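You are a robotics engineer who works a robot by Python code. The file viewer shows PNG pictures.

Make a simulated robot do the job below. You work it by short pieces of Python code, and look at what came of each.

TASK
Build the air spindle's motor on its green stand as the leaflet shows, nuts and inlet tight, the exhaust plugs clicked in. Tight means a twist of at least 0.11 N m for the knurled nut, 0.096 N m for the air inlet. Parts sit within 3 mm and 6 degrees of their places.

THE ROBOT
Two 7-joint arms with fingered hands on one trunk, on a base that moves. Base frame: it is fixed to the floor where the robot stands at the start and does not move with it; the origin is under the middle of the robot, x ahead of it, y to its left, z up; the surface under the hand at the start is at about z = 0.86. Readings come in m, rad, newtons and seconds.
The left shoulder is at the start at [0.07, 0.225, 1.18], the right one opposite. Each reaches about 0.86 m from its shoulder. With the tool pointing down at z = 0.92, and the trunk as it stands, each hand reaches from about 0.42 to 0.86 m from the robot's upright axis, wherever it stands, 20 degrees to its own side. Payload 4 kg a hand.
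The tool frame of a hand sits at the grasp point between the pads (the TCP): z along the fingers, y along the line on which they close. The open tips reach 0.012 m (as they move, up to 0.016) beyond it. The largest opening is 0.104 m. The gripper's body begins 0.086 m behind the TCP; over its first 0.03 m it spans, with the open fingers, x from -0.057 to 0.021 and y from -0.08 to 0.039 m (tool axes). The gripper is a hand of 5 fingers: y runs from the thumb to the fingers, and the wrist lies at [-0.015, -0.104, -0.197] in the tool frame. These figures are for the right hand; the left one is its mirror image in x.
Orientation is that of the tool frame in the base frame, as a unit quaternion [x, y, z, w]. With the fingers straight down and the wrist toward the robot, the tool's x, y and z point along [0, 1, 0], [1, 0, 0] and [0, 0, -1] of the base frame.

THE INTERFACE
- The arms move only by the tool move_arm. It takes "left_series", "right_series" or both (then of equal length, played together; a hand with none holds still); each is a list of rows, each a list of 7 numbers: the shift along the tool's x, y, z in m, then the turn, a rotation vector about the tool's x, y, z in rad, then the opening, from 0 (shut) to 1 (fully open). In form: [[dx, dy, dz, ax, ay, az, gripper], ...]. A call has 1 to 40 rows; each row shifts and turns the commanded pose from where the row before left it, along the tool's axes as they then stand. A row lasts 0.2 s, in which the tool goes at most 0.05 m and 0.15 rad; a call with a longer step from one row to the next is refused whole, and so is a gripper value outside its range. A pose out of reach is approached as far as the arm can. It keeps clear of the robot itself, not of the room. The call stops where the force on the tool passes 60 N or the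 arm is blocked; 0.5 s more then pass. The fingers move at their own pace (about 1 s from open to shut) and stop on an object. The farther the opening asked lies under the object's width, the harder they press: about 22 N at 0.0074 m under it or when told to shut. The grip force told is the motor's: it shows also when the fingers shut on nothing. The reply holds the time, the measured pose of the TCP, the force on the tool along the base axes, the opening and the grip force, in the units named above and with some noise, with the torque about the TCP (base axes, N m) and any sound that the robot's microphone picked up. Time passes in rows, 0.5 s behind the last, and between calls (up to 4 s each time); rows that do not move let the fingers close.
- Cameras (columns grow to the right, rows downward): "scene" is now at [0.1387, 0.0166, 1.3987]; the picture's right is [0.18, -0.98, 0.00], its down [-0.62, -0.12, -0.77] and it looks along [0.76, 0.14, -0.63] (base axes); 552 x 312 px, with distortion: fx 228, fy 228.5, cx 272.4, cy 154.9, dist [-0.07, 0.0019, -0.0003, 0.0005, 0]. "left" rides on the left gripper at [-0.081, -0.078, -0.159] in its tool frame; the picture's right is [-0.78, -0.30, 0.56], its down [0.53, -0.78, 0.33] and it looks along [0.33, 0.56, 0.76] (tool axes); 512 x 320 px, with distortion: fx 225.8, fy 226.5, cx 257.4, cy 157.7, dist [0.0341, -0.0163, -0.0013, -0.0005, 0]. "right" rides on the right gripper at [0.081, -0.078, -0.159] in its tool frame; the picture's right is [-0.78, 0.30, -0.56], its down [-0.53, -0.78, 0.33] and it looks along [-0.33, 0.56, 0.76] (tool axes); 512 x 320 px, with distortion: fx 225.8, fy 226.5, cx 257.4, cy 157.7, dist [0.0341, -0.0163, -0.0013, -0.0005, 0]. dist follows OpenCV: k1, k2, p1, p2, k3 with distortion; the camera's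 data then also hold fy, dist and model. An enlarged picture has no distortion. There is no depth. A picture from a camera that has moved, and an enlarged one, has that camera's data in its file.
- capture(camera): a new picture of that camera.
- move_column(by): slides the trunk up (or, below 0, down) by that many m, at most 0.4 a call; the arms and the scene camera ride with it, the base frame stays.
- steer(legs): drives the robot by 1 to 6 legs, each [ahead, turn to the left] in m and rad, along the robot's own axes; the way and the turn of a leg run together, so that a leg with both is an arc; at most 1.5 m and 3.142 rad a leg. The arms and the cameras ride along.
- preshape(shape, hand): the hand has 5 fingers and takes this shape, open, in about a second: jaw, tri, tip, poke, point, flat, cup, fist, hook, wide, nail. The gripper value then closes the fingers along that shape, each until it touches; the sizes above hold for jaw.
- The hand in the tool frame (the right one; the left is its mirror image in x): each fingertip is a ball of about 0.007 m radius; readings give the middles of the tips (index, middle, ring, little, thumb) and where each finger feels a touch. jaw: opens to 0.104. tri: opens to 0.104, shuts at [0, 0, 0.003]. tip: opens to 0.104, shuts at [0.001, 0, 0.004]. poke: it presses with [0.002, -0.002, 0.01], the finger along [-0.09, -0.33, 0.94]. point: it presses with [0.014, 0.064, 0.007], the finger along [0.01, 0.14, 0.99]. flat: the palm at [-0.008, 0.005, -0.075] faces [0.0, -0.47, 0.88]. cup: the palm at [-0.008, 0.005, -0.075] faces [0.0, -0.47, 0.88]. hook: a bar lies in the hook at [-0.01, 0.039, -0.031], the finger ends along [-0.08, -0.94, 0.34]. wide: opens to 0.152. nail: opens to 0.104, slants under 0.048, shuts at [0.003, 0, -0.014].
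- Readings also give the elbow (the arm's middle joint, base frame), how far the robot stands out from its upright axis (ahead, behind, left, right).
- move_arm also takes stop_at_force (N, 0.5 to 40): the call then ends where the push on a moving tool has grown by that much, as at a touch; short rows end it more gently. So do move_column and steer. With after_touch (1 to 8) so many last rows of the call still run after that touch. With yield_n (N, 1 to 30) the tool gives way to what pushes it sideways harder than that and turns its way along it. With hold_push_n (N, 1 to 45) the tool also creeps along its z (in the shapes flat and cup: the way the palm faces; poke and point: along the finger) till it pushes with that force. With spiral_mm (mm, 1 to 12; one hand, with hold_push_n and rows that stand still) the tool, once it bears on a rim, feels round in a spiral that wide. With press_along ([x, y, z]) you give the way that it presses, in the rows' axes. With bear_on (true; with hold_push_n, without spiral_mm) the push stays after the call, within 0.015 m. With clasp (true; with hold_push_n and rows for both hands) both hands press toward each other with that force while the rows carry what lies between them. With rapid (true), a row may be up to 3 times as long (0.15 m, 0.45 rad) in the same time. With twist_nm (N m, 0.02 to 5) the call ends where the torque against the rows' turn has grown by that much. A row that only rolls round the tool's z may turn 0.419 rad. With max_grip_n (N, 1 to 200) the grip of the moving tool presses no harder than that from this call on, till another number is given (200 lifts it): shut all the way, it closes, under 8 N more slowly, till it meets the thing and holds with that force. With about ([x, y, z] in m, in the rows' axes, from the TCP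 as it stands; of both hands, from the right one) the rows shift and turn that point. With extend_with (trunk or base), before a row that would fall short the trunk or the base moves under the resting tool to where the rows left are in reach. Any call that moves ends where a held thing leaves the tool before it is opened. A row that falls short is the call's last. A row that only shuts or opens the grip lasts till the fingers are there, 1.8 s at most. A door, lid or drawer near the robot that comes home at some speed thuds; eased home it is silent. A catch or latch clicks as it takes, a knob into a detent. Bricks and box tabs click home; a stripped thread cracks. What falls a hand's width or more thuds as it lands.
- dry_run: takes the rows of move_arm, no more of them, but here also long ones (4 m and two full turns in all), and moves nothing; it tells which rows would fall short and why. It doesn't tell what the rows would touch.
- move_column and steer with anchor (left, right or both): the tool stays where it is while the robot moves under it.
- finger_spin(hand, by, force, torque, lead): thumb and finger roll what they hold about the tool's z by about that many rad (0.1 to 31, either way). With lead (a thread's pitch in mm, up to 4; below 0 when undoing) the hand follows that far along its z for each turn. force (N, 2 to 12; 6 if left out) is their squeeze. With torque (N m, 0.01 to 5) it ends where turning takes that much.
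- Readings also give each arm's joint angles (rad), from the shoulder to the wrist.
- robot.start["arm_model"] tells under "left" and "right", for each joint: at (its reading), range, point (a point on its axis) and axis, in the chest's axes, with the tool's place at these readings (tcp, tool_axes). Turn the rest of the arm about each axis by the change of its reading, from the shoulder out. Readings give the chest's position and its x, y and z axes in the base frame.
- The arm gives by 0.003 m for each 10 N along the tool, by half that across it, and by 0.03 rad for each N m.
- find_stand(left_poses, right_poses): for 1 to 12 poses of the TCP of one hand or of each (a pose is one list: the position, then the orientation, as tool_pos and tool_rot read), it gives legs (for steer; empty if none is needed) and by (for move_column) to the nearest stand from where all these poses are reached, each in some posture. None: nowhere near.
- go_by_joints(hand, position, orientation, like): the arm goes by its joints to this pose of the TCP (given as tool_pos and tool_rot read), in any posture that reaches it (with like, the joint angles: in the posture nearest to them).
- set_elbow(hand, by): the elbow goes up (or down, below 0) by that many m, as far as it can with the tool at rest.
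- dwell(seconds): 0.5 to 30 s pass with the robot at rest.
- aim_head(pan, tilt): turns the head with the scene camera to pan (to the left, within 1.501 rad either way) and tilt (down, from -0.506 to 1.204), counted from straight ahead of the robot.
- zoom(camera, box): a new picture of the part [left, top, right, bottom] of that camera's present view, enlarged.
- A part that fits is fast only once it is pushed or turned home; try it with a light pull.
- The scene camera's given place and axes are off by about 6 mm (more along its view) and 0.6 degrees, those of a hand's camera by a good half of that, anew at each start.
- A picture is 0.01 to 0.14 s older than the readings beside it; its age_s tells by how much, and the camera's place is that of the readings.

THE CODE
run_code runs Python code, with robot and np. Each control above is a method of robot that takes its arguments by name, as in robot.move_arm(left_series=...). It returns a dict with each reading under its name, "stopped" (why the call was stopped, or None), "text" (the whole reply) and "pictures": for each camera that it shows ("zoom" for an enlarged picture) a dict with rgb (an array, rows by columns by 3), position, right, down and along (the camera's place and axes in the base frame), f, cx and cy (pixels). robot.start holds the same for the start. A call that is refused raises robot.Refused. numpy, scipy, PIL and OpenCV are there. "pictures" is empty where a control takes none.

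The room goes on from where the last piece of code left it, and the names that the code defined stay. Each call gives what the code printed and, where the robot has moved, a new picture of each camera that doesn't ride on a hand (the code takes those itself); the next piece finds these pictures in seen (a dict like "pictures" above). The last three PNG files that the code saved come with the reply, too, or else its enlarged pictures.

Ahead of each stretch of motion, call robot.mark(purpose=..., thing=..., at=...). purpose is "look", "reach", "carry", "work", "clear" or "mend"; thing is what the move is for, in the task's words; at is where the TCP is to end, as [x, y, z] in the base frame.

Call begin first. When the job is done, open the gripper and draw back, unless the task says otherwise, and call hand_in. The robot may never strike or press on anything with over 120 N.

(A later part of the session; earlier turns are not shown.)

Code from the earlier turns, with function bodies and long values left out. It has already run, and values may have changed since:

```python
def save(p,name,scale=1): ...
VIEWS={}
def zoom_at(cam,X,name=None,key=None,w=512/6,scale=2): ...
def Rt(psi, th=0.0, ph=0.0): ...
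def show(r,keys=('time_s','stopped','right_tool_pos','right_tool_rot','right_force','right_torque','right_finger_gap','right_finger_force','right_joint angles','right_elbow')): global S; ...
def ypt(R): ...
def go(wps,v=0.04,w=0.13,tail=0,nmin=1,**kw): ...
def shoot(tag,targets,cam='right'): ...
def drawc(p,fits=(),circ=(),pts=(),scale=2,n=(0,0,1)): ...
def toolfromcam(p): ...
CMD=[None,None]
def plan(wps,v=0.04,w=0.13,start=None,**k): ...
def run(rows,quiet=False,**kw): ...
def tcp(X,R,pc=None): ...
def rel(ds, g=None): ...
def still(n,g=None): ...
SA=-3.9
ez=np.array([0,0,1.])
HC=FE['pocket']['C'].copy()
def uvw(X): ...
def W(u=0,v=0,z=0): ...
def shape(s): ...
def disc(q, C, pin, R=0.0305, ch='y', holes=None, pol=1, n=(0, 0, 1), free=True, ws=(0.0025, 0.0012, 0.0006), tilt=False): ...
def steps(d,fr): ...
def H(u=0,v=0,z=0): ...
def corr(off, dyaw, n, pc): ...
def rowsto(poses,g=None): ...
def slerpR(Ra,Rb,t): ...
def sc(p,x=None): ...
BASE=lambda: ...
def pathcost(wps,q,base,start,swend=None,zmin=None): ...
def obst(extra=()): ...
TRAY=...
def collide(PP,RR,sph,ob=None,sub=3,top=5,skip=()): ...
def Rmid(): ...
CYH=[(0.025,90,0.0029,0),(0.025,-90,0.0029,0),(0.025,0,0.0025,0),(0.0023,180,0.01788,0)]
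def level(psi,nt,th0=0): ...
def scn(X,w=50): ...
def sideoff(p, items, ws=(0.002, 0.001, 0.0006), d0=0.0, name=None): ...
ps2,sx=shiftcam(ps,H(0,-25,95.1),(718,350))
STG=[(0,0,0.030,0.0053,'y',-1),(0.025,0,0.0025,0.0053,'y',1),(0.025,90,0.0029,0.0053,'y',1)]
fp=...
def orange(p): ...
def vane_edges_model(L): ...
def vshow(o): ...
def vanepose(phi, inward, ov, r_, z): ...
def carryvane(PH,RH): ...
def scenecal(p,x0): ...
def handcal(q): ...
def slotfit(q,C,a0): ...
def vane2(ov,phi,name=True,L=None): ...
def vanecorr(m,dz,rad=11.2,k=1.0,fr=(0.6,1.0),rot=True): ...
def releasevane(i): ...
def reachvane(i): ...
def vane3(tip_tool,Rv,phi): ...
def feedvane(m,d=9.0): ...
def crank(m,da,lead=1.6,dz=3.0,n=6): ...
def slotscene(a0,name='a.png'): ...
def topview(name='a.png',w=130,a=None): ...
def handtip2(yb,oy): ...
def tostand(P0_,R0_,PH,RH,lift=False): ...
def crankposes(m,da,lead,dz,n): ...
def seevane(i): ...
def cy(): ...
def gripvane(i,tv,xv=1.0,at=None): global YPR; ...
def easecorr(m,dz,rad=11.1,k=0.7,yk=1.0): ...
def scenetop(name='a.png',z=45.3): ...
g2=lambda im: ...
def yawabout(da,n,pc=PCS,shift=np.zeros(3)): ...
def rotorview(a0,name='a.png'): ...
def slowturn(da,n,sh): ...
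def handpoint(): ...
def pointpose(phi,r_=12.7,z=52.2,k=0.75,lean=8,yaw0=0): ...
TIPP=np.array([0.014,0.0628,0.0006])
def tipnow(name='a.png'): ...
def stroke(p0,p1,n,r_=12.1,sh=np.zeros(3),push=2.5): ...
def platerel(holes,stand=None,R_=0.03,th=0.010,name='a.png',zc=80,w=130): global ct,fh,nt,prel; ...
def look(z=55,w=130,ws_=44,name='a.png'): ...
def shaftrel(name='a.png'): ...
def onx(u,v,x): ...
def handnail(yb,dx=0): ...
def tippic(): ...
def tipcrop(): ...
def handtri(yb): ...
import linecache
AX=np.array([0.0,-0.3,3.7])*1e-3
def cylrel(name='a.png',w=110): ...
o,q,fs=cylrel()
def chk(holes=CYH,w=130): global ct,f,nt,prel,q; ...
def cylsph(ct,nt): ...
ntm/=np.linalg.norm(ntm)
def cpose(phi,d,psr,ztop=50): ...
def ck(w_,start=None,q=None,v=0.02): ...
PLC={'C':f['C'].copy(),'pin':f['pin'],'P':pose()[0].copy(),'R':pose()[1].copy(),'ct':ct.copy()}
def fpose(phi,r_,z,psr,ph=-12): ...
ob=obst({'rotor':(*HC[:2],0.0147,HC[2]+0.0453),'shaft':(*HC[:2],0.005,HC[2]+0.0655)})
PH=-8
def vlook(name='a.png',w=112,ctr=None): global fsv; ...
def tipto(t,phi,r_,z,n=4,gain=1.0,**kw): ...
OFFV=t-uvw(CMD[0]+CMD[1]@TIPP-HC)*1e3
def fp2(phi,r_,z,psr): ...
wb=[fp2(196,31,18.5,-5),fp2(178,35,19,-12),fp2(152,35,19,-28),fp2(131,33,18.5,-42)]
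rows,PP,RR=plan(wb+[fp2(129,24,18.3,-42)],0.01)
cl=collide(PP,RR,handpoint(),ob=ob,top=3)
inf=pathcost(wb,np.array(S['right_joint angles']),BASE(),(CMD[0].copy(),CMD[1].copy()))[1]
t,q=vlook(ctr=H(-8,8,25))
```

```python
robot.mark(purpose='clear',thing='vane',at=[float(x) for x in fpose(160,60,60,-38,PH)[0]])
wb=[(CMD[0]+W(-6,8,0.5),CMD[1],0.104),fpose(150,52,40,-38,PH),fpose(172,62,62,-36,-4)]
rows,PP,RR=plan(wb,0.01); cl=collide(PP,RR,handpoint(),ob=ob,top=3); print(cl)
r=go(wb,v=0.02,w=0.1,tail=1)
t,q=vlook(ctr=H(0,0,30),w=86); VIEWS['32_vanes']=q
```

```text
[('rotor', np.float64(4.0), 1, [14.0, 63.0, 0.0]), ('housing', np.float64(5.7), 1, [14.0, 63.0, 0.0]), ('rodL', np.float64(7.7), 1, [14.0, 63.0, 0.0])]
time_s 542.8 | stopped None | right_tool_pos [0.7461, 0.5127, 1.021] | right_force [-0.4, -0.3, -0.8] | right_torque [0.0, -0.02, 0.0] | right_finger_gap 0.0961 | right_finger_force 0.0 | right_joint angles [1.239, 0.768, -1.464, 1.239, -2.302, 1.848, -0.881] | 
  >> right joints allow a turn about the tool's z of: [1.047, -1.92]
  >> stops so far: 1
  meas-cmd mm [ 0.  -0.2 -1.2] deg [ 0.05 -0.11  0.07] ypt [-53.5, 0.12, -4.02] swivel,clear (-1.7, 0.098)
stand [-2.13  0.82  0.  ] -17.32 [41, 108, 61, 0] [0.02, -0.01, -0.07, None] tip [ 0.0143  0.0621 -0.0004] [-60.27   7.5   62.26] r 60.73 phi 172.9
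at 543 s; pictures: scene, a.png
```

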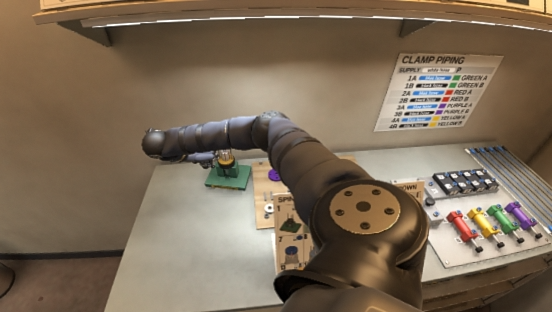

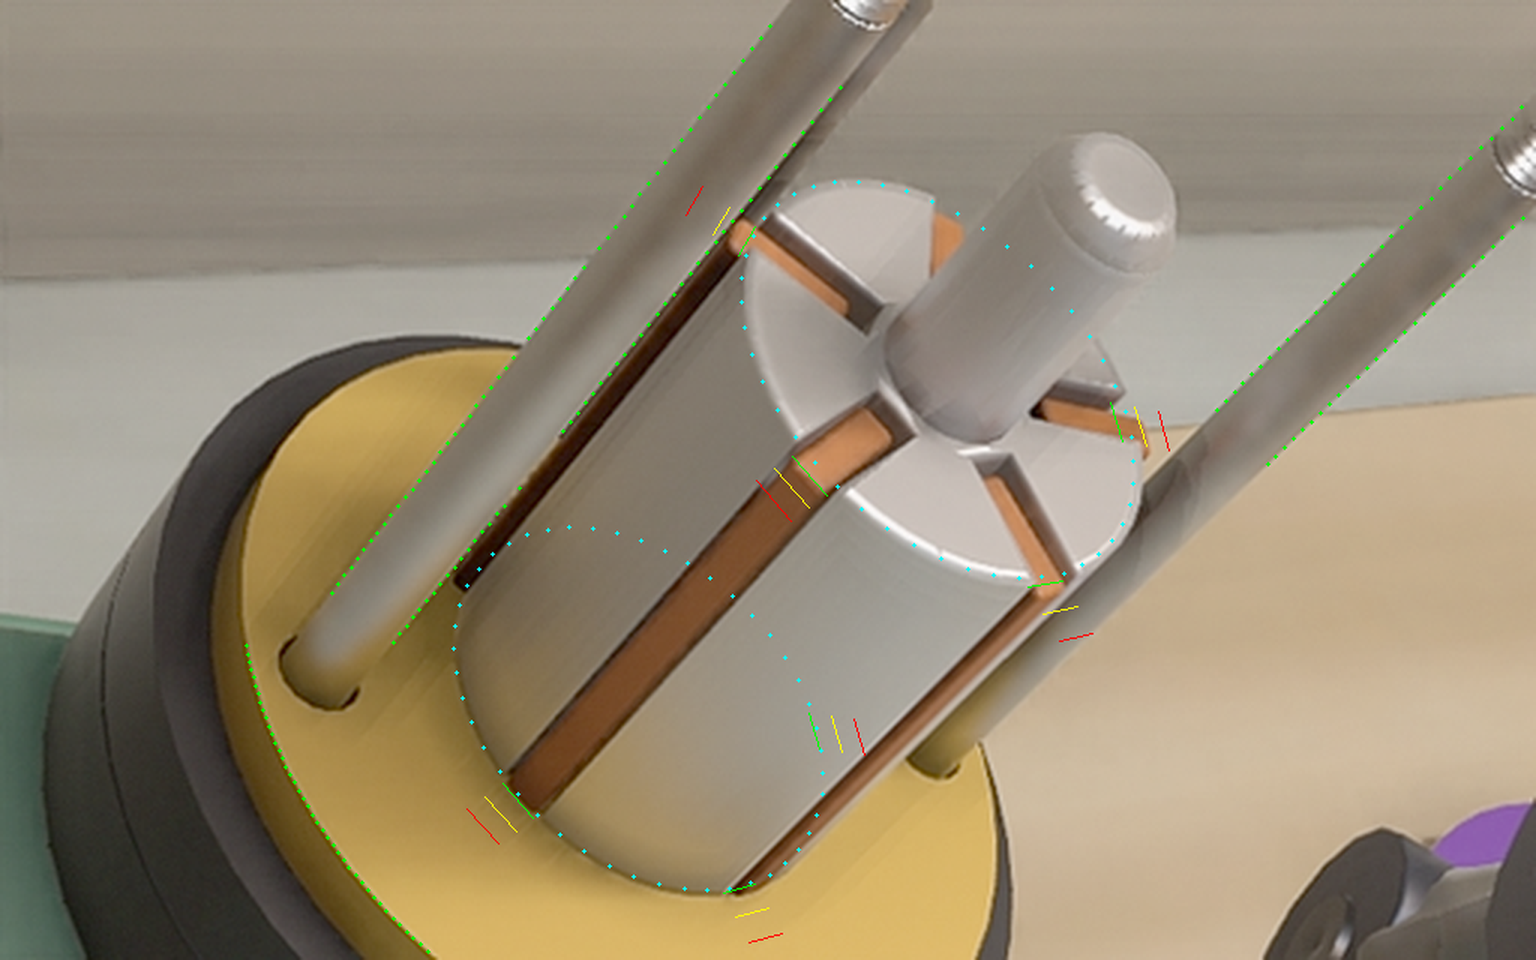

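```python
Rk=Rt(PLC['pin']-57,6,0); Ck=PLC['C'].copy(); Ck[2]=0.9075
Pk=Ck-ez*0.015-Rk@AX
robot.mark(purpose='mend',thing='cylinder',at=[float(x) for x in Pk])
w_=[(np.r_[0.745,0.40,1.03],slerpR(CMD[1],Rk,0.3),0.104),(Pk+[-0.003,0.04,0.115],slerpR(CMD[1],Rk,0.9),0.104),(Pk+[0,0,0.095],Rk,0.104)]
rows,PP,RR=plan(w_); cl=collide(PP,RR,handpoint(),ob=obst({'rotor':(*HC[:2],0.0147,HC[2]+0.0655)}),top=3); print(cl)
inf=pathcost(w_+[(Pk,Rk,0.)],np.array(S['right_joint angles']),BASE(),(CMD[0].copy(),CMD[1].copy()))[1]; print(inf)
assert cl[0][1]>10 and inf['mg']>0.05 and inf['clr']>0.04
r=go(w_); shape('tri')
r=go([(Pk+[0,0,0.04],Rk,0.078)],v=0.025,tail=1)
q=zoom_at('right',Ck,w=110); f=disc(q,Ck,PLC['pin'],holes=CYH,ws=(0.003,0.0015,0.0007,0.0005)); Pq,Rq=toolfromcam(q)
print(f['C'],f['pin'],f['cnt'],'pad centre rel top',((Pq+Rq@AX-f['C'])*1e3).round(2),ypt(Rq)); save({'rgb':g2(drawc(q,[f]))},'a.png')
```

```text
[('rotor', np.float64(35.4), 1, [14.0, 63.0, 0.0]), ('rodR', np.float64(40.7), 2, [14.0, 63.0, 0.0]), ('rodL', np.float64(54.3), 1, [14.0, 63.0, 0.0])]
{'n': 12, 'mg': np.float64(0.16), 'elb': np.float64(-0.054), 'clr': np.float64(0.078), 'err': np.float64(0.0), 'wall': np.float64(0.14), 'sw': 33, 'q': array([ 0.87,  1.41, -1.64,  1.41, -2.27,  1.12, -0.7 ])}
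time_s 545.2 | stopped None | right_tool_pos [0.7796, 0.1798, 0.9931] | right_force [-0.1, 0.9, 0.0] | right_torque [0.0, -0.01, -0.01] | right_finger_gap 0.0961 | right_finger_force 0.1 | right_joint angles [0.962, 1.583, -1.497, 1.613, -2.225, 1.318, -0.836] | 
  >> right joints allow a turn about the tool's z of: [6.283, -2.967]
  >> stops so far: 1
  meas-cmd mm [ 2.1 -1.2  1.9] deg [0.17 0.27 0.09] ypt [-63.47, 5.84, 0.27] swivel,clear (23.2, 0.119)
time_s 546.1 | stopped None | right_tool_pos [0.7794, 0.18, 0.9934] | right_force [0.2, 0.4, 0.3] | right_finger_gap 0.093 | 
  >> stops so far: 1
[[0.0094, 0.0589, 0.0015], [-0.0092, 0.0526, 0.0045], [-0.0257, -0.0087, -0.0579], [-0.0354, -0.0092, -0.0625], [0.0008, -0.0555, 0.0036]]
time_s 547.6 | stopped None | right_tool_pos [0.7791, 0.1807, 0.9381] | right_force [0.0, -0.3, 0.3] | right_torque [0.0, -0.01, -0.03] | right_finger_gap 0.0772 | right_finger_force 0.0 | right_joint angles [0.878, 1.485, -1.546, 1.51, -2.258, 1.215, -0.756] | 
  >> right joints allow a turn about the tool's z of: [1.92, -1.047]
  >> stops so far: 1
  meas-cmd mm [ 1.6 -0.3  1.9] deg [-0.05  0.22 -0.03] ypt [-63.59, 5.79, 0.06] swivel,clear (28.4, 0.093)
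[0.777  0.182  0.9074] -6.5629295182330525 [48, 48, 48, 95] pad centre rel top [ 1.07 -0.14 25.42] (np.float64(-63.51), np.float64(5.9), np.float64(0.03))
at 548 s; pictures: scene, a.png
```

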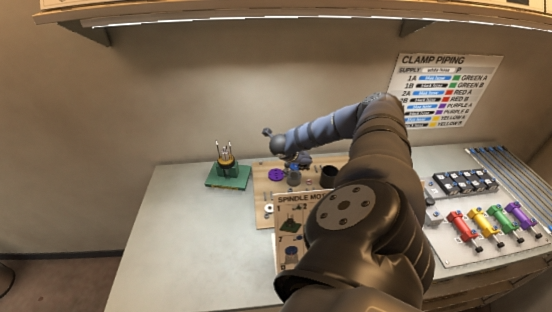

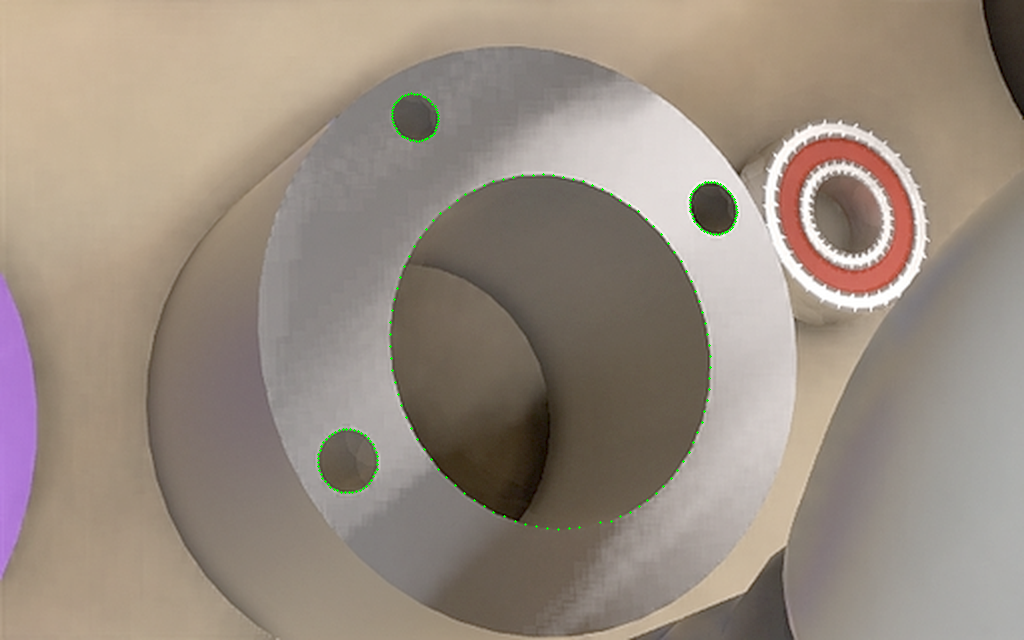

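```python
shoot('33',{'b1':np.array([0.7574,0.1204,0.8755]),'purple':np.array([0.8215,0.2463,0.8775]),'sleeve':np.array([0.742,0.049,0.946])})
dd=f['C']-ez*0.0155-(Pq+Rq@AX)
r=run(rel(steps(dd,[0.25,0.35,0.27,0.13]),0.077)+still(4,0.0),max_grip_n=200); print(r['right_fingertips'],r.get('right_touch'))
assert r['right_finger_force']>15 and r['right_finger_gap']>0.04
robot.mark(purpose='mend',thing='cylinder',at=[float(x) for x in H(0,0,33)])
r=run(rel([[0,0,0.002],[0,0,0.005],[0,0,0.008],[0,0,0.005],[0,0,0]],0.0))
ct=np.array([1.5,0,-11.8])*1e-3; nt=ntm.copy(); prel=57
chk()
```

```text
time_s 550.8 | stopped None | right_tool_pos [0.775, 0.1815, 0.8946] | right_force [-0.2, 0.0, -0.5] | right_torque [0.04, 0.03, -0.07] | right_finger_gap 0.0483 | right_finger_force 22.6 | right_joint angles [0.817, 1.403, -1.574, 1.417, -2.276, 1.136, -0.702] | 
  >> right_mean force: [-0.46, -0.42, -0.07]
  >> right_touch: [[0.0076, 0.0291, 0.0036], [-0.0075, 0.0269, 0.004], -, -, [0.0, -0.03, 0.0025]]
  >> right joints allow a turn about the tool's z of: [1.571, -0.698]
  >> stops so far: 1
  meas-cmd mm [-2.   0.5 -1.3] deg [-0.01  0.03  0.09] ypt [-63.48, 5.9, 0.02] swivel,clear (31.9, 0.075)
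[[0.009, 0.0334, 0.0043], [-0.0083, 0.0309, 0.0038], [-0.0258, -0.0077, -0.0627], [-0.0362, -0.0068, -0.0679], [0.0007, -0.0344, 0.0034]] [[0.0076, 0.0291, 0.0036], [-0.0075, 0.0269, 0.004], None, None, [0.0, -0.03, 0.0025]]
time_s 551.9 | stopped None | right_tool_pos [0.7762, 0.1805, 0.913] | right_force [-0.8, 0.1, -5.7] | right_torque [0.01, 0.02, 0.0] | right_finger_gap 0.0473 | right_finger_force 22.3 | right_joint angles [0.836, 1.445, -1.555, 1.47, -2.271, 1.176, -0.723] | 
  >> right_touch: [[0.0088, 0.0285, 0.0039], [-0.0076, 0.0273, 0.0037], -, -, [-0.0009, -0.03, 0.0031]]
  >> right joints allow a turn about the tool's z of: [1.745, -0.873]
  >> stops so far: 1
  meas-cmd mm [-0.8 -0.5 -2.9] deg [-0.15  0.11  0.08] ypt [-63.49, 5.76, -0.06] swivel,clear (30.4, 0.084)
[[0.009, 0.0334, 0.0043], [-0.0083, 0.0309, 0.0038]] [0.0007, -0.0344, 0.0034] [[0.0088, 0.0285, 0.0039], [-0.0076, 0.0273, 0.0037], None, None, [-0.0009, -0.03, 0.0031]]
centre in tool mm [  3.21   0.05 -11.97] n in tool [ 0.1048 -0.0031 -0.9945] n world [0.003  0.0032 1.    ] pin rel 57.68 [48, 48, 48, 64]
top [   9.74 -272.01  -37.16] pin -5.82
at 552 s; pictures: scene, a.png
```

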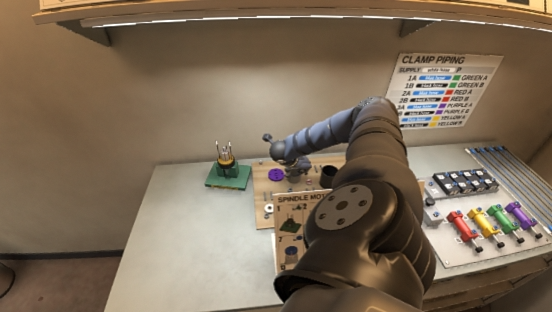

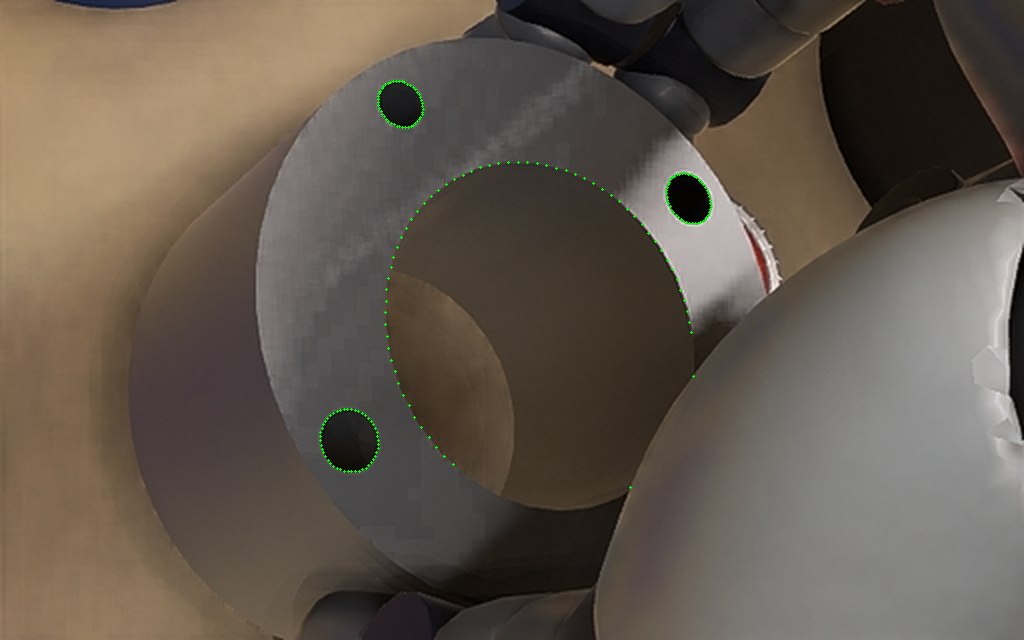

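```python
RS=level(SA-0.5-prel,nt,6); PHc=tcp(H(-0.5,0.6,142),RS,ct); CS=cylsph(ct,nt); TRAY.pop('cyl',None)
w_=[(CMD[0]+[0.003,0.015,0.05],CMD[1],0.),(np.r_[0.815,0.32,1.075],slerpR(CMD[1],RS,0.5),0.),(PHc+[-0.005,-0.035,0.008],RS,0.),(PHc,RS,0.)]
inf=pathcost(w_,np.array(S['right_joint angles']),BASE(),(CMD[0].copy(),CMD[1].copy()))[1]; print(inf)
rows,PP,RR=plan(w_); cl=collide(PP,RR,np.vstack([handtri(32),CS]),skip=('table',),top=3); print(cl)
assert inf['mg']>0.05 and cl[0][1]>4
r=go(w_,v=0.028,tail=1); assert not r['stopped']
chk(w=150)
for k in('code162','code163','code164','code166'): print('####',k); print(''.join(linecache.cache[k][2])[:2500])
```

```text
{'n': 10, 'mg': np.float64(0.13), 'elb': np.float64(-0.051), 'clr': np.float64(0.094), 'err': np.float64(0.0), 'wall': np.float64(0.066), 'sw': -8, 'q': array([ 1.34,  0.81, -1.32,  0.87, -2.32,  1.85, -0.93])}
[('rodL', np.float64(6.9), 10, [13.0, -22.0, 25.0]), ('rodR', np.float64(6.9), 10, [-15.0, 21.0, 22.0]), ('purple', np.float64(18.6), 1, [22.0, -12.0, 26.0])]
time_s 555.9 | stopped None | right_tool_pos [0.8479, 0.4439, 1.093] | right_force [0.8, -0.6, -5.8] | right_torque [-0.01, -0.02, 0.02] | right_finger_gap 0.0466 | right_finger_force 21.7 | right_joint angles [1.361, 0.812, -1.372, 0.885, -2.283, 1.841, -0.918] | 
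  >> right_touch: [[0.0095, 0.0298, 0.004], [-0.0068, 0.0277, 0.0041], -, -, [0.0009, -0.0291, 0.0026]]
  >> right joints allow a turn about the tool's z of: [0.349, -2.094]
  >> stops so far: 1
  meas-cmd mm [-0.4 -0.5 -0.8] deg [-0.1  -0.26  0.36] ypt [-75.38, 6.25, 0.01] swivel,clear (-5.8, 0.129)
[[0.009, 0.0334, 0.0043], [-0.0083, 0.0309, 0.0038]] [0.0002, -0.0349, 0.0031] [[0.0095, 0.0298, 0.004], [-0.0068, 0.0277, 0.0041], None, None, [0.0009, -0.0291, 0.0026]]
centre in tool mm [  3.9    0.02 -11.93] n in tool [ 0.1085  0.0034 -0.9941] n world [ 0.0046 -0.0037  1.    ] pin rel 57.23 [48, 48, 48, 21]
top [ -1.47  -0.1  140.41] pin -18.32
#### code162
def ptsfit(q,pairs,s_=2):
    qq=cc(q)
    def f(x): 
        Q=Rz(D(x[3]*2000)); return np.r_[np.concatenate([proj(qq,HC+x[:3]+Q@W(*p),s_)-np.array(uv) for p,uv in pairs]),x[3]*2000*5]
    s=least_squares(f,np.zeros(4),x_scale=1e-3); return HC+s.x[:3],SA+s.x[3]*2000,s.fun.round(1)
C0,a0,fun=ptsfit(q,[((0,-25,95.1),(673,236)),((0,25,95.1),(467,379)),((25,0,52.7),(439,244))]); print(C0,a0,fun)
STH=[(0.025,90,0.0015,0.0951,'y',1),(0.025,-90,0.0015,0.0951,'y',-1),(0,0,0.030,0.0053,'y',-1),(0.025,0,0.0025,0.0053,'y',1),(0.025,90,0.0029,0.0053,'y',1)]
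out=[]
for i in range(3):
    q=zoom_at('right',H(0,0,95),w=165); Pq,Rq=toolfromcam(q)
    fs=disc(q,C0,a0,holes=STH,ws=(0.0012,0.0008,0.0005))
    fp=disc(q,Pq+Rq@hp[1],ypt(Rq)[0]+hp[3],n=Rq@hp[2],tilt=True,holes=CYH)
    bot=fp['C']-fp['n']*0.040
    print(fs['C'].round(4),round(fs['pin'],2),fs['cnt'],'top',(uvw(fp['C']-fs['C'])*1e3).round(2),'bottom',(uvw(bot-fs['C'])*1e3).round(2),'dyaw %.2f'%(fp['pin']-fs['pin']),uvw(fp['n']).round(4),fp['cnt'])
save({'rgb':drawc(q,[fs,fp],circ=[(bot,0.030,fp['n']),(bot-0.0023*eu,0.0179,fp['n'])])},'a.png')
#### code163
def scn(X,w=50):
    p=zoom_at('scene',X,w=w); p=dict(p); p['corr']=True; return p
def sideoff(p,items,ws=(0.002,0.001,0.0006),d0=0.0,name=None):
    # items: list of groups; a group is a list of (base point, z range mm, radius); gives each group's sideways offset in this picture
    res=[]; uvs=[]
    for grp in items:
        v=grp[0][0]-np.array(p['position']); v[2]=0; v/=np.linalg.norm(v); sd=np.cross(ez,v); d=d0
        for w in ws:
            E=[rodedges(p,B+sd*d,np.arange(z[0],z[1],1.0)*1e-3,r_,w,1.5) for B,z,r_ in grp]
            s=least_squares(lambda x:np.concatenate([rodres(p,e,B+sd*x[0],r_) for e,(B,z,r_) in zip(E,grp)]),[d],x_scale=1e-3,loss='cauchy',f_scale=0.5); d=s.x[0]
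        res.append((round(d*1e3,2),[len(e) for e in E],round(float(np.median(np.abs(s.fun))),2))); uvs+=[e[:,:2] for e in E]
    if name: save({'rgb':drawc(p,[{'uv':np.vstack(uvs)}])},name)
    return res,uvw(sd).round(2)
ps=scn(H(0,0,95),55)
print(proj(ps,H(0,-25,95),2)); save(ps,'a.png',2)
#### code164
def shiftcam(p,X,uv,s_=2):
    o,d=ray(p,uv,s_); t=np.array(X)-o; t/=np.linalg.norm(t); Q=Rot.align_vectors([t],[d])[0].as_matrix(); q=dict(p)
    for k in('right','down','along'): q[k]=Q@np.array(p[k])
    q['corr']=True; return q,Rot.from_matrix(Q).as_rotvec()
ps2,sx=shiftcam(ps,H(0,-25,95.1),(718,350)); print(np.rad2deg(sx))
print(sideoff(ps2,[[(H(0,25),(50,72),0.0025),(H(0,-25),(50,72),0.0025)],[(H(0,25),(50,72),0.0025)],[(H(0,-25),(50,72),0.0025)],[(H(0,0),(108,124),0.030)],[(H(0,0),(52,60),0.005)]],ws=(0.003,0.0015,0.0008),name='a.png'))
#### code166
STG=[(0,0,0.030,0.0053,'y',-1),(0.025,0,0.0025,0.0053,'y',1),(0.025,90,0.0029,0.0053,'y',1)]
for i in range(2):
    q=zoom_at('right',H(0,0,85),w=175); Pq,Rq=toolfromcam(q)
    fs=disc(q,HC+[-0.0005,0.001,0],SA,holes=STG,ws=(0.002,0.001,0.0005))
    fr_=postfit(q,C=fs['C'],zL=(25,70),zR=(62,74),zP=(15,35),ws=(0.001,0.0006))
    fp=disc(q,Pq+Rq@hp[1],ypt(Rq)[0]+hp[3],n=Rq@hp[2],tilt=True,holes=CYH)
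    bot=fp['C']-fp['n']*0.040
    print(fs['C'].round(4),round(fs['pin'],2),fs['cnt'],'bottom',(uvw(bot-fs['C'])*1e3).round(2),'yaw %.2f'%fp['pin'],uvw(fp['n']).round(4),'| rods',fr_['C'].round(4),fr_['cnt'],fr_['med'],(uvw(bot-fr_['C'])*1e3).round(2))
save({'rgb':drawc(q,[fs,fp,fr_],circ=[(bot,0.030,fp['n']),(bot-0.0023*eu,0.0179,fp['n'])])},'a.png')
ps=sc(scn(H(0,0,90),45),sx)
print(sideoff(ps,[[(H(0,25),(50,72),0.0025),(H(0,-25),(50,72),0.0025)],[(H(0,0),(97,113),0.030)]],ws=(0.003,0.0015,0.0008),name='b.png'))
at 556 s; pictures: scene, a.png
```

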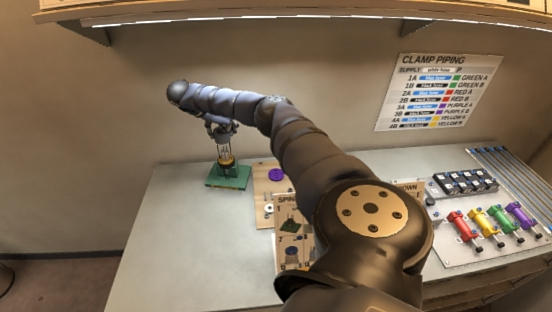

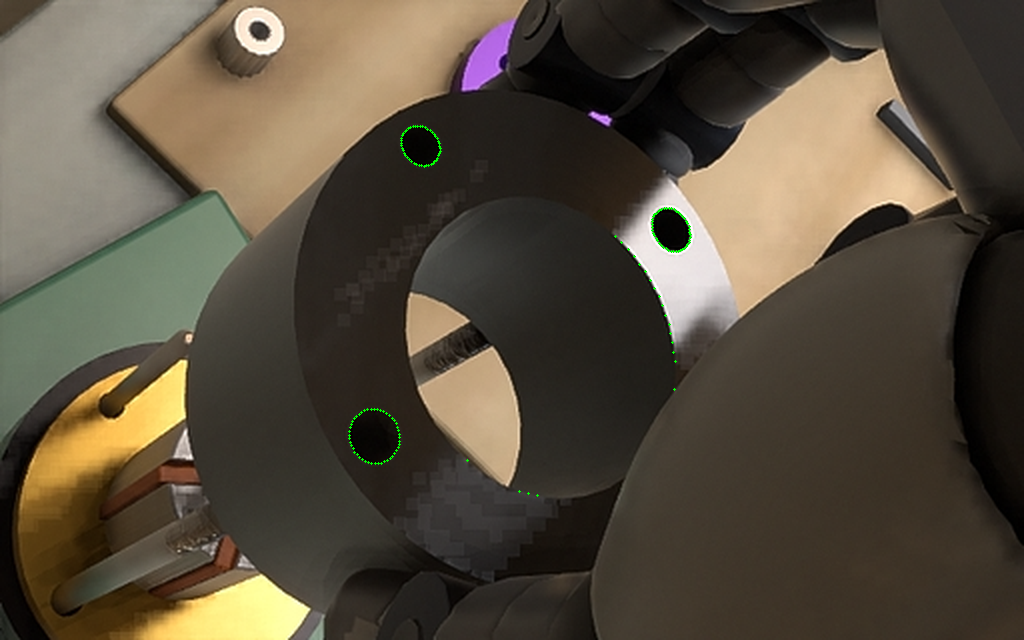

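```python
def cylal(zc=85,w=175,zs=None,name='a.png'):
    global ct,nt,prel,fp,fs
    O=[]
    for i in range(2):
        q=zoom_at('right',H(0,0,zc),w=w); Pq,Rq=toolfromcam(q)
        fs=disc(q,HC+[-0.001,0.001,0],SA,holes=STG,ws=(0.002,0.001,0.0005))
        fp=disc(q,Pq+Rq@ct,ypt(Rq)[0]+prel,n=Rq@nt,tilt=True,holes=CYH+[(0,0,0.03,0,'y',0)])
        bot=fp['C']-fp['n']*0.040; o=uvw(bot-fs['C'])*1e3; O.append(o)
        print('stand',(uvw(fs['C']-HC)*1e3).round(2),round(fs['pin'],2),fs['cnt'],'bottom',o.round(2),'yaw %.2f'%fp['pin'],uvw(fp['n']).round(4),fp['cnt'])
    ct=Rq.T@(fp['C']-Pq); nt=Rq.T@fp['n']; prel=fp['pin']-ypt(Rq)[0]; o=np.mean(O,0); print('ct',(ct*1e3).round(2))
    p=scn(H(0,0,o[2]-8),48); xs,e=scenecal(p,sx); ps=sc(p,xs)
    so=sideoff(ps,[[(H(0,25),(30,min(72,o[2]-18)),0.0025),(H(0,-25),(30,min(72,o[2]-18)),0.0025)],[(H(0,0),(o[2]+1,o[2]+12),0.030)]],ws=(0.003,0.0015,0.0008)); print('scene (rods, cyl)',so,'e %.2f'%e)
    B=drawc(ps,circ=[(H(*o),0.03)])
    save({'rgb':g2(np.hstack([drawc(q,[fs,fp],circ=[(bot,0.030,fp['n'])])[:630],B[:630,200:900]]))},name); return o
o=cylal()
```

```text
stand [-1.64  1.6  -0.7 ] -17.36 [63, 37, 29] bottom [ -0.09  -1.86 100.83] yaw -18.32 [ 0.0062 -0.0004  1.    ] [48, 48, 48, 19, 60]
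stand [-1.64  1.63 -0.55] -17.36 [63, 37, 30] bottom [ -0.06  -2.   100.58] yaw -18.31 [0.0058 0.0008 1.    ] [48, 48, 48, 20, 60]
ct [  3.73   0.22 -11.56]
scene (rods, cyl) ([(np.float64(-0.04), [84, 70], 0.18), (np.float64(-0.69), [19], 0.57)], array([-0.39,  0.92,  0.  ])) e 0.20
at 556 s; pictures: a.png
```

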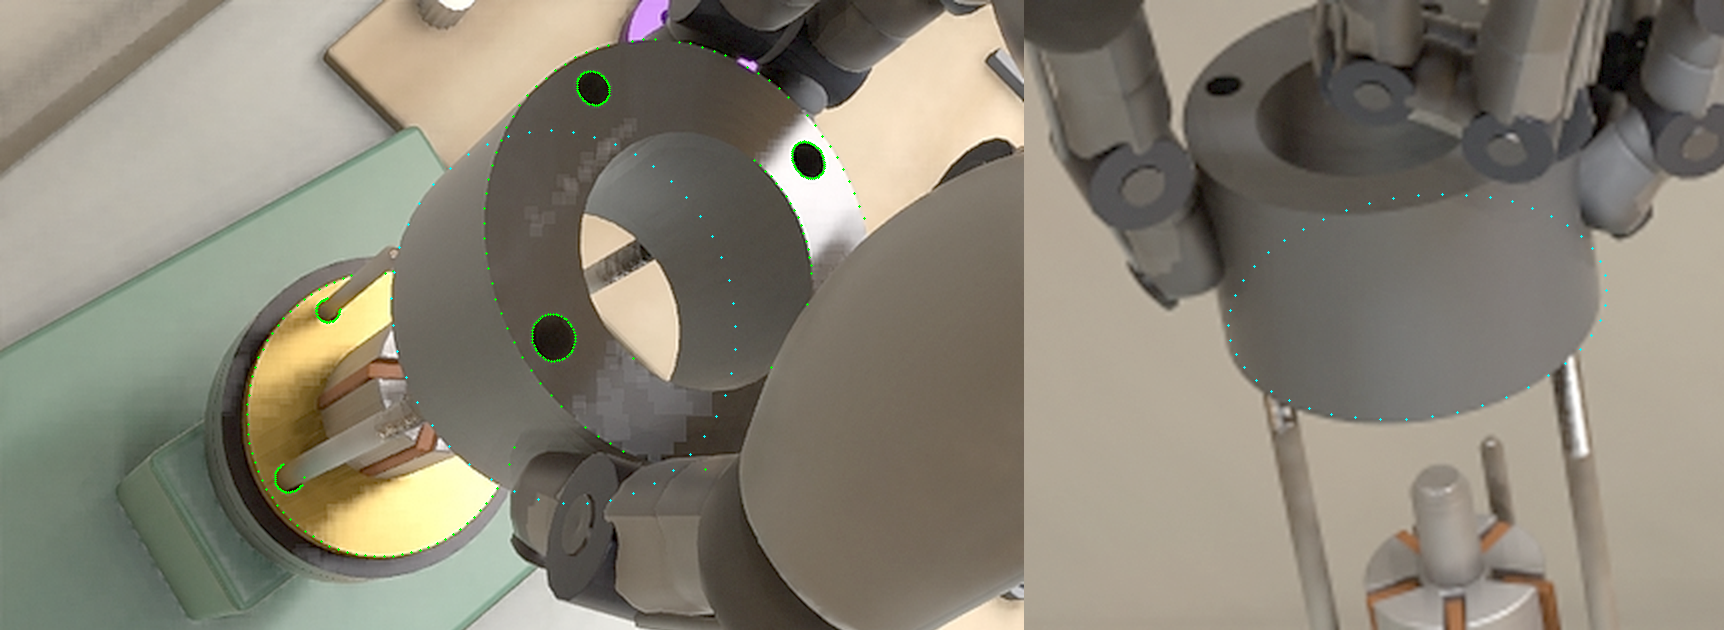

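```python
BOT=ct-nt*0.040
P2,R2=corr((-0.2,-0.7),-0.4,fp['n']*0.5+ez*0.5,BOT)
r=run(rowsto([(P2-ez*z*1e-3,R2) for z in(2,5,8,11,15,19,22,24.5,27,29.5,33,37,41,44,47,50)],0)+still(2,0),stop_at_force=3.5)
o=cylal(zc=60,w=170)
```

```text
time_s 558.7 | stopped stopped in row 11 (right hand): the force on the tool changed by as much as was asked; the commanded pose now lies on the row's line, as far along as the tool got | right_tool_pos [0.848, 0.4454, 1.0668] | right_force [0.8, -0.7, -3.7] | right_torque [-0.07, -0.02, 0.0] | right_finger_gap 0.0467 | right_finger_force 22.1 | right_joint angles [1.323, 0.785, -1.381, 0.84, -2.283, 1.791, -0.906] | 
  >> right_touch: [[0.009, 0.029, 0.0044], [-0.0064, 0.0275, 0.0039], -, -, [0.0001, -0.0298, 0.0026]]
  >> right joints allow a turn about the tool's z of: [0.349, -2.094]
  >> stops so far: 1
  >> stopped in row 11 (right hand): the force on the tool changed by as much as was asked; the commanded pose now lies on the row's line, as far along as the tool got
  meas-cmd mm [-0.5  0.6 23.3] deg [-0.18  0.21 -0.18] ypt [-75.4, 6.0, -0.08] swivel,clear (-4.7, 0.12)
stand [-0.59  0.8  -0.08] -17.41 [53, 37, 33] bottom [-0.4 -0.3 74.3] yaw -17.81 [0.0106 0.0112 0.9999] [48, 48, 48, 22, 62]
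stand [-0.59  0.8  -0.05] -17.39 [53, 37, 32] bottom [-0.39 -0.32 74.25] yaw -17.81 [0.0103 0.0115 0.9999] [48, 48, 48, 23, 62]
ct [  4.13   0.18 -11.68]
scene (rods, cyl) ([(np.float64(-0.02), [43, 51], 0.32), (np.float64(0.08), [20], 0.6)], array([-0.39,  0.92,  0.  ])) e 0.28
at 559 s; pictures: scene, a.png
```

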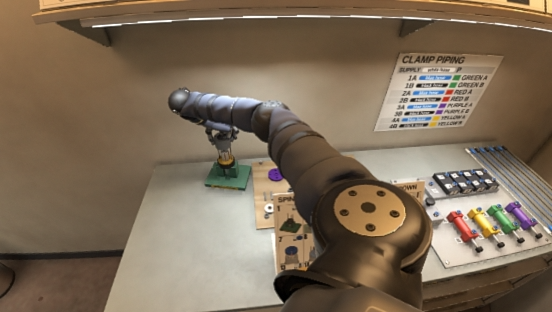

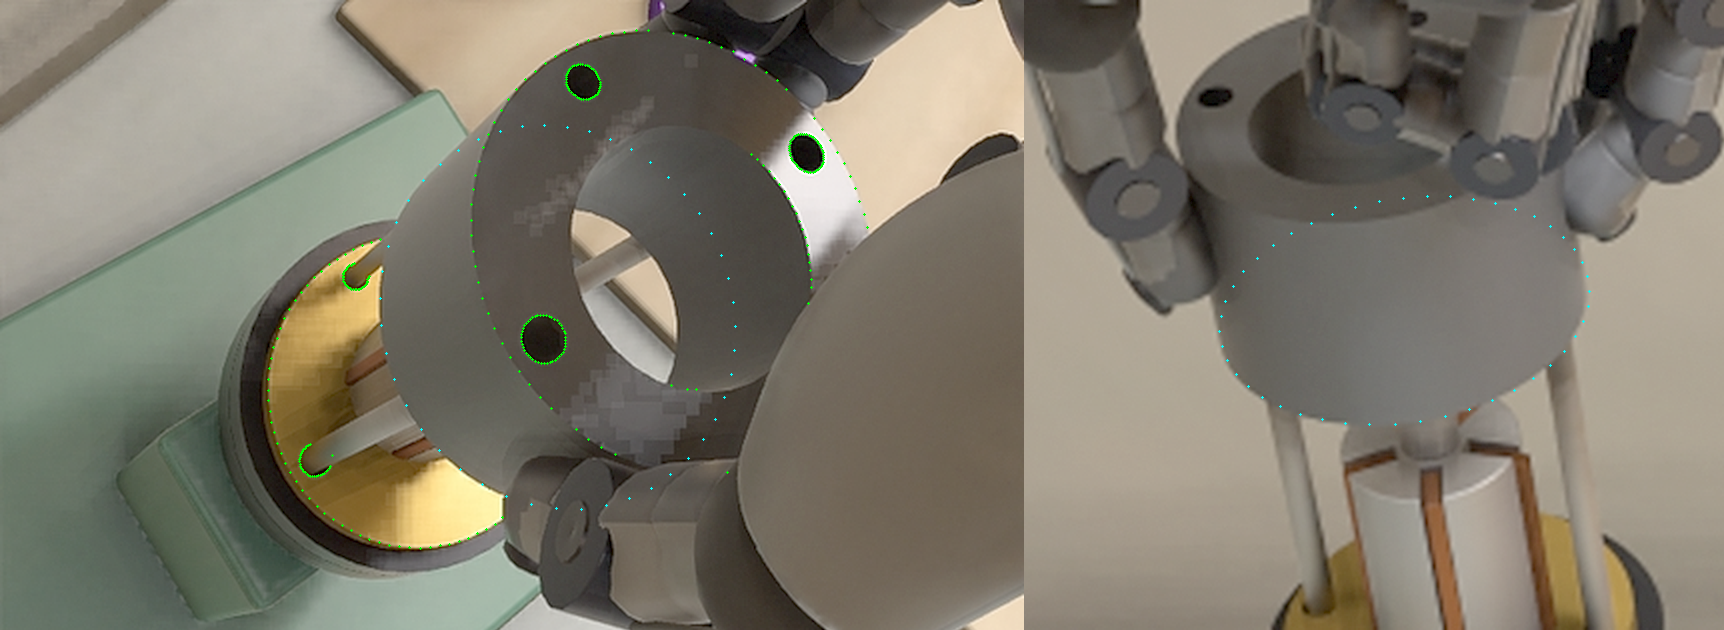

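```python
BOT=ct-nt*0.040
P2,R2=corr((-0.7,0.1),-0.3,fp['n']*0.4+ez*0.6,BOT)
r=run(rowsto([(P2-ez*z*1e-3,R2) for z in(-0.8,0,2,4,7,11,15,19,22,25)],0)+still(2,0),stop_at_force=4.5)
o=cylal(zc=60,w=170)
```

```text
time_s 561.2 | stopped None | right_tool_pos [0.8475, 0.4443, 1.0415] | right_force [0.3, -0.2, -4.7] | right_torque [0.01, 0.01, -0.02] | right_finger_gap 0.0464 | right_finger_force 21.9 | right_joint angles [1.279, 0.778, -1.384, 0.827, -2.283, 1.735, -0.883] | 
  >> right_mean force: [0.36, -0.48, -5.21]
  >> right_touch: [[0.009, 0.03, 0.005], [-0.0066, 0.0273, 0.0045], -, -, [0.0003, -0.0296, 0.0037]]
  >> right joints allow a turn about the tool's z of: [0.349, -2.094]
  >> stops so far: 1
  meas-cmd mm [-1.5 -0.1 -0.3] deg [ 0.04 -0.13 -0.  ] ypt [-74.92, 6.73, 0.15] swivel,clear (-3.6, 0.109)
stand [-0.97  2.05  0.4 ] -17.32 [44, 9, 31] bottom [ 0.03 -0.4  48.07] yaw -16.90 [-0.0005 -0.0011  1.    ] [26, 32, 38, 63, 62]
stand [-0.96  2.09  0.6 ] -17.32 [44, 9, 30] bottom [ 0.02 -0.46 47.84] yaw -16.90 [-0.0004 -0.0009  1.    ] [24, 32, 39, 63, 62]
ct [  3.76   0.1  -11.25]
numpy/_core/fromnumeric.py:3860: RuntimeWarning: Mean of empty slice.
  return _methods._mean(a, axis=axis, dtype=dtype,
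numpy/_core/_methods.py:144: RuntimeWarning: invalid value encountered in scalar divide
  ret = ret.dtype.type(ret / rcount)
scene (rods, cyl) ([(np.float64(0.0), [0, 0], nan), (np.float64(0.97), [19], 0.54)], array([-0.39,  0.92,  0.  ])) e 0.38
at 561 s; pictures: scene, a.png
```

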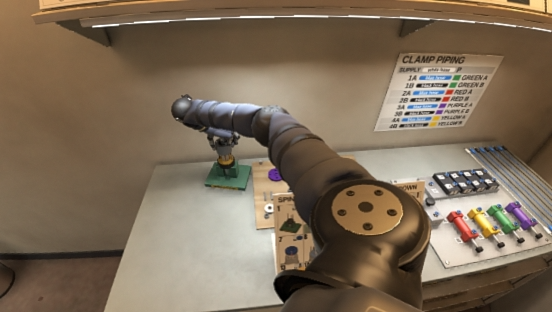

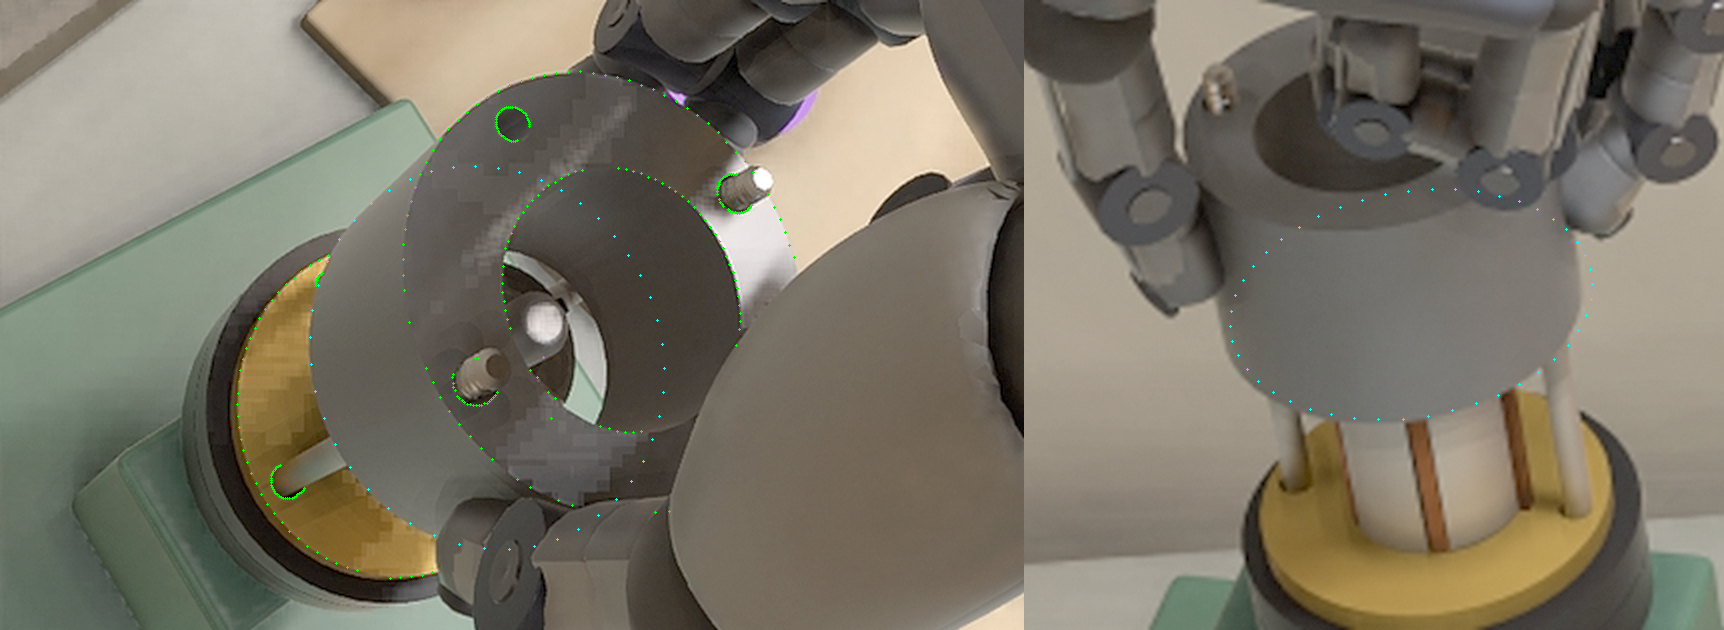

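```python
r=run(rel([W(0.9,0.2,-1),W(0,0,-1.2),W(0,0,-1.2),W(0,0,-1.2),W(0,0,-1.4),W(0,0,-2),W(0,0,-3),W(0,0,-3)],0)+still(2,0),stop_at_force=2.8)
chk(w=130)
q1=zoom_at('scene',H(0,0,30),w=36); save({'rgb':g2(q1['rgb'])},'b.png',2)
```

```text
time_s 563.2 | stopped stopped in row 7 (right hand): the force on the tool changed by as much as was asked; the commanded pose now lies on the row's line, as far along as the tool got | right_tool_pos [0.8479, 0.4455, 1.0338] | right_force [-2.3, -1.3, -5.9] | right_torque [0.0, 0.01, -0.07] | right_finger_gap 0.0465 | right_finger_force 21.5 | right_joint angles [1.271, 0.764, -1.388, 0.799, -2.281, 1.717, -0.888] | 
  >> right_touch: [[0.0087, 0.0289, 0.0043], [-0.0072, 0.0266, 0.0042], -, -, [0.0004, -0.0297, 0.0026]]
  >> right joints allow a turn about the tool's z of: [0.349, -1.92]
  >> stops so far: 1
  >> stopped in row 7 (right hand): the force on the tool changed by as much as was asked; the commanded pose now lies on the row's line, as far along as the tool got
  meas-cmd mm [-2.   1.2  6. ] deg [-0.08 -0.03 -0.12] ypt [-75.03, 6.6, 0.06] swivel,clear (-3.2, 0.106)
[[0.009, 0.0334, 0.0043], [-0.0083, 0.0309, 0.0038]] [-0.0003, -0.0343, 0.0026] [[0.0087, 0.0289, 0.0043], [-0.0072, 0.0266, 0.0042], None, None, [0.0004, -0.0297, 0.0026]]
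centre in tool mm [  3.94  -0.25 -11.86] n in tool [ 0.1098  0.0035 -0.994 ] n world [-0.0025 -0.0058  1.    ] pin rel 57.61 [33, 37, 46, 66]
top [-0.16  1.11 81.43] pin -17.4
at 563 s; pictures: scene, a.png, b.png
```

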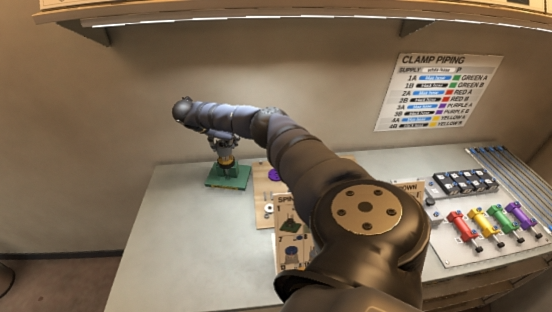

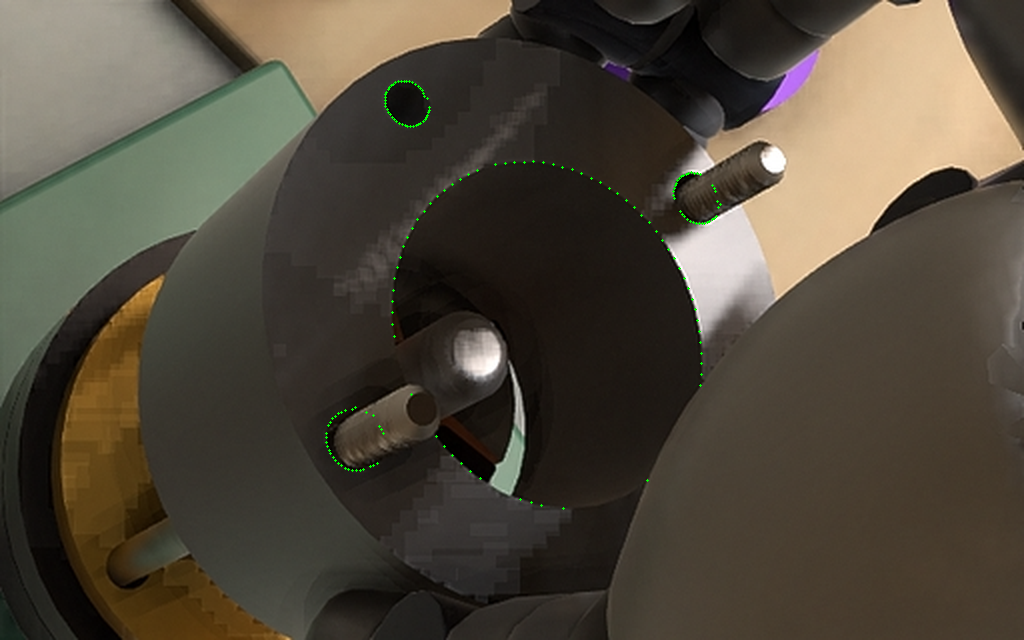

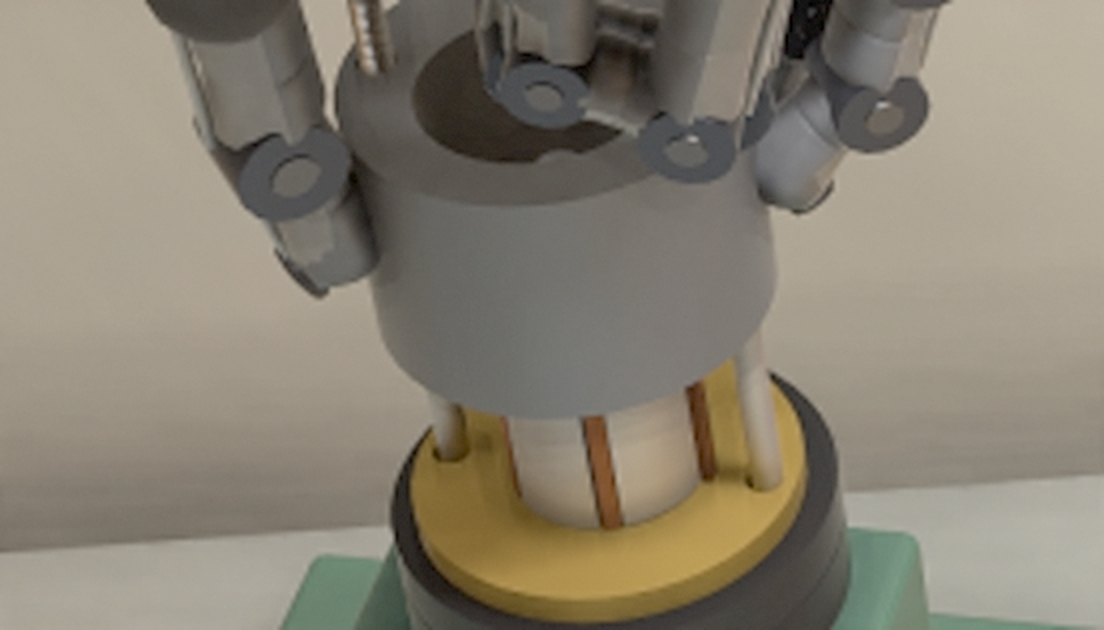

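```python
r=run(rel([W(-0.6,-0.6,-2)]+[W(0,0,-z) for z in(4,5,5,5,5,4,2.5,1.5,1,1,1,1)],0)+still(1,0),stop_at_force=5.5)
chk(w=130)
q1=zoom_at('scene',H(0,0,30),w=36); save({'rgb':g2(q1['rgb'])},'b.png',2)
```

```text
time_s 566.1 | stopped None | right_tool_pos [0.8487, 0.4439, 0.9989] | right_force [0.9, -0.3, -2.1] | right_torque [0.01, -0.05, 0.01] | right_finger_gap 0.0462 | right_finger_force 21.5 | right_joint angles [1.218, 0.724, -1.395, 0.726, -2.281, 1.642, -0.878] | 
  >> right_touch: [[0.0082, 0.0288, 0.0035], [-0.0068, 0.0263, 0.0041], -, -, [0.0009, -0.0299, 0.0032]]
  >> right joints allow a turn about the tool's z of: [0.175, -1.92]
  >> stops so far: 1
  meas-cmd mm [-0.5 -0.1  3.1] deg [-0.08 -0.03 -0.12] ypt [-75.03, 6.6, 0.06] swivel,clear (-1.9, 0.091)
[[0.009, 0.0334, 0.0043], [-0.0083, 0.0309, 0.0038]] [-0.0003, -0.0343, 0.0026] [[0.0082, 0.0288, 0.0035], [-0.0068, 0.0263, 0.0041], None, None, [0.0009, -0.0299, 0.0032]]
centre in tool mm [  4.06   0.04 -11.1 ] n in tool [ 0.115  -0.0077 -0.9933] n world [-0.0025  0.0043  1.    ] pin rel 57.71 [25, 32, 19, 72]
top [ 0.02  0.73 45.51] pin -17.27
at 566 s; pictures: scene, a.png, b.png
```

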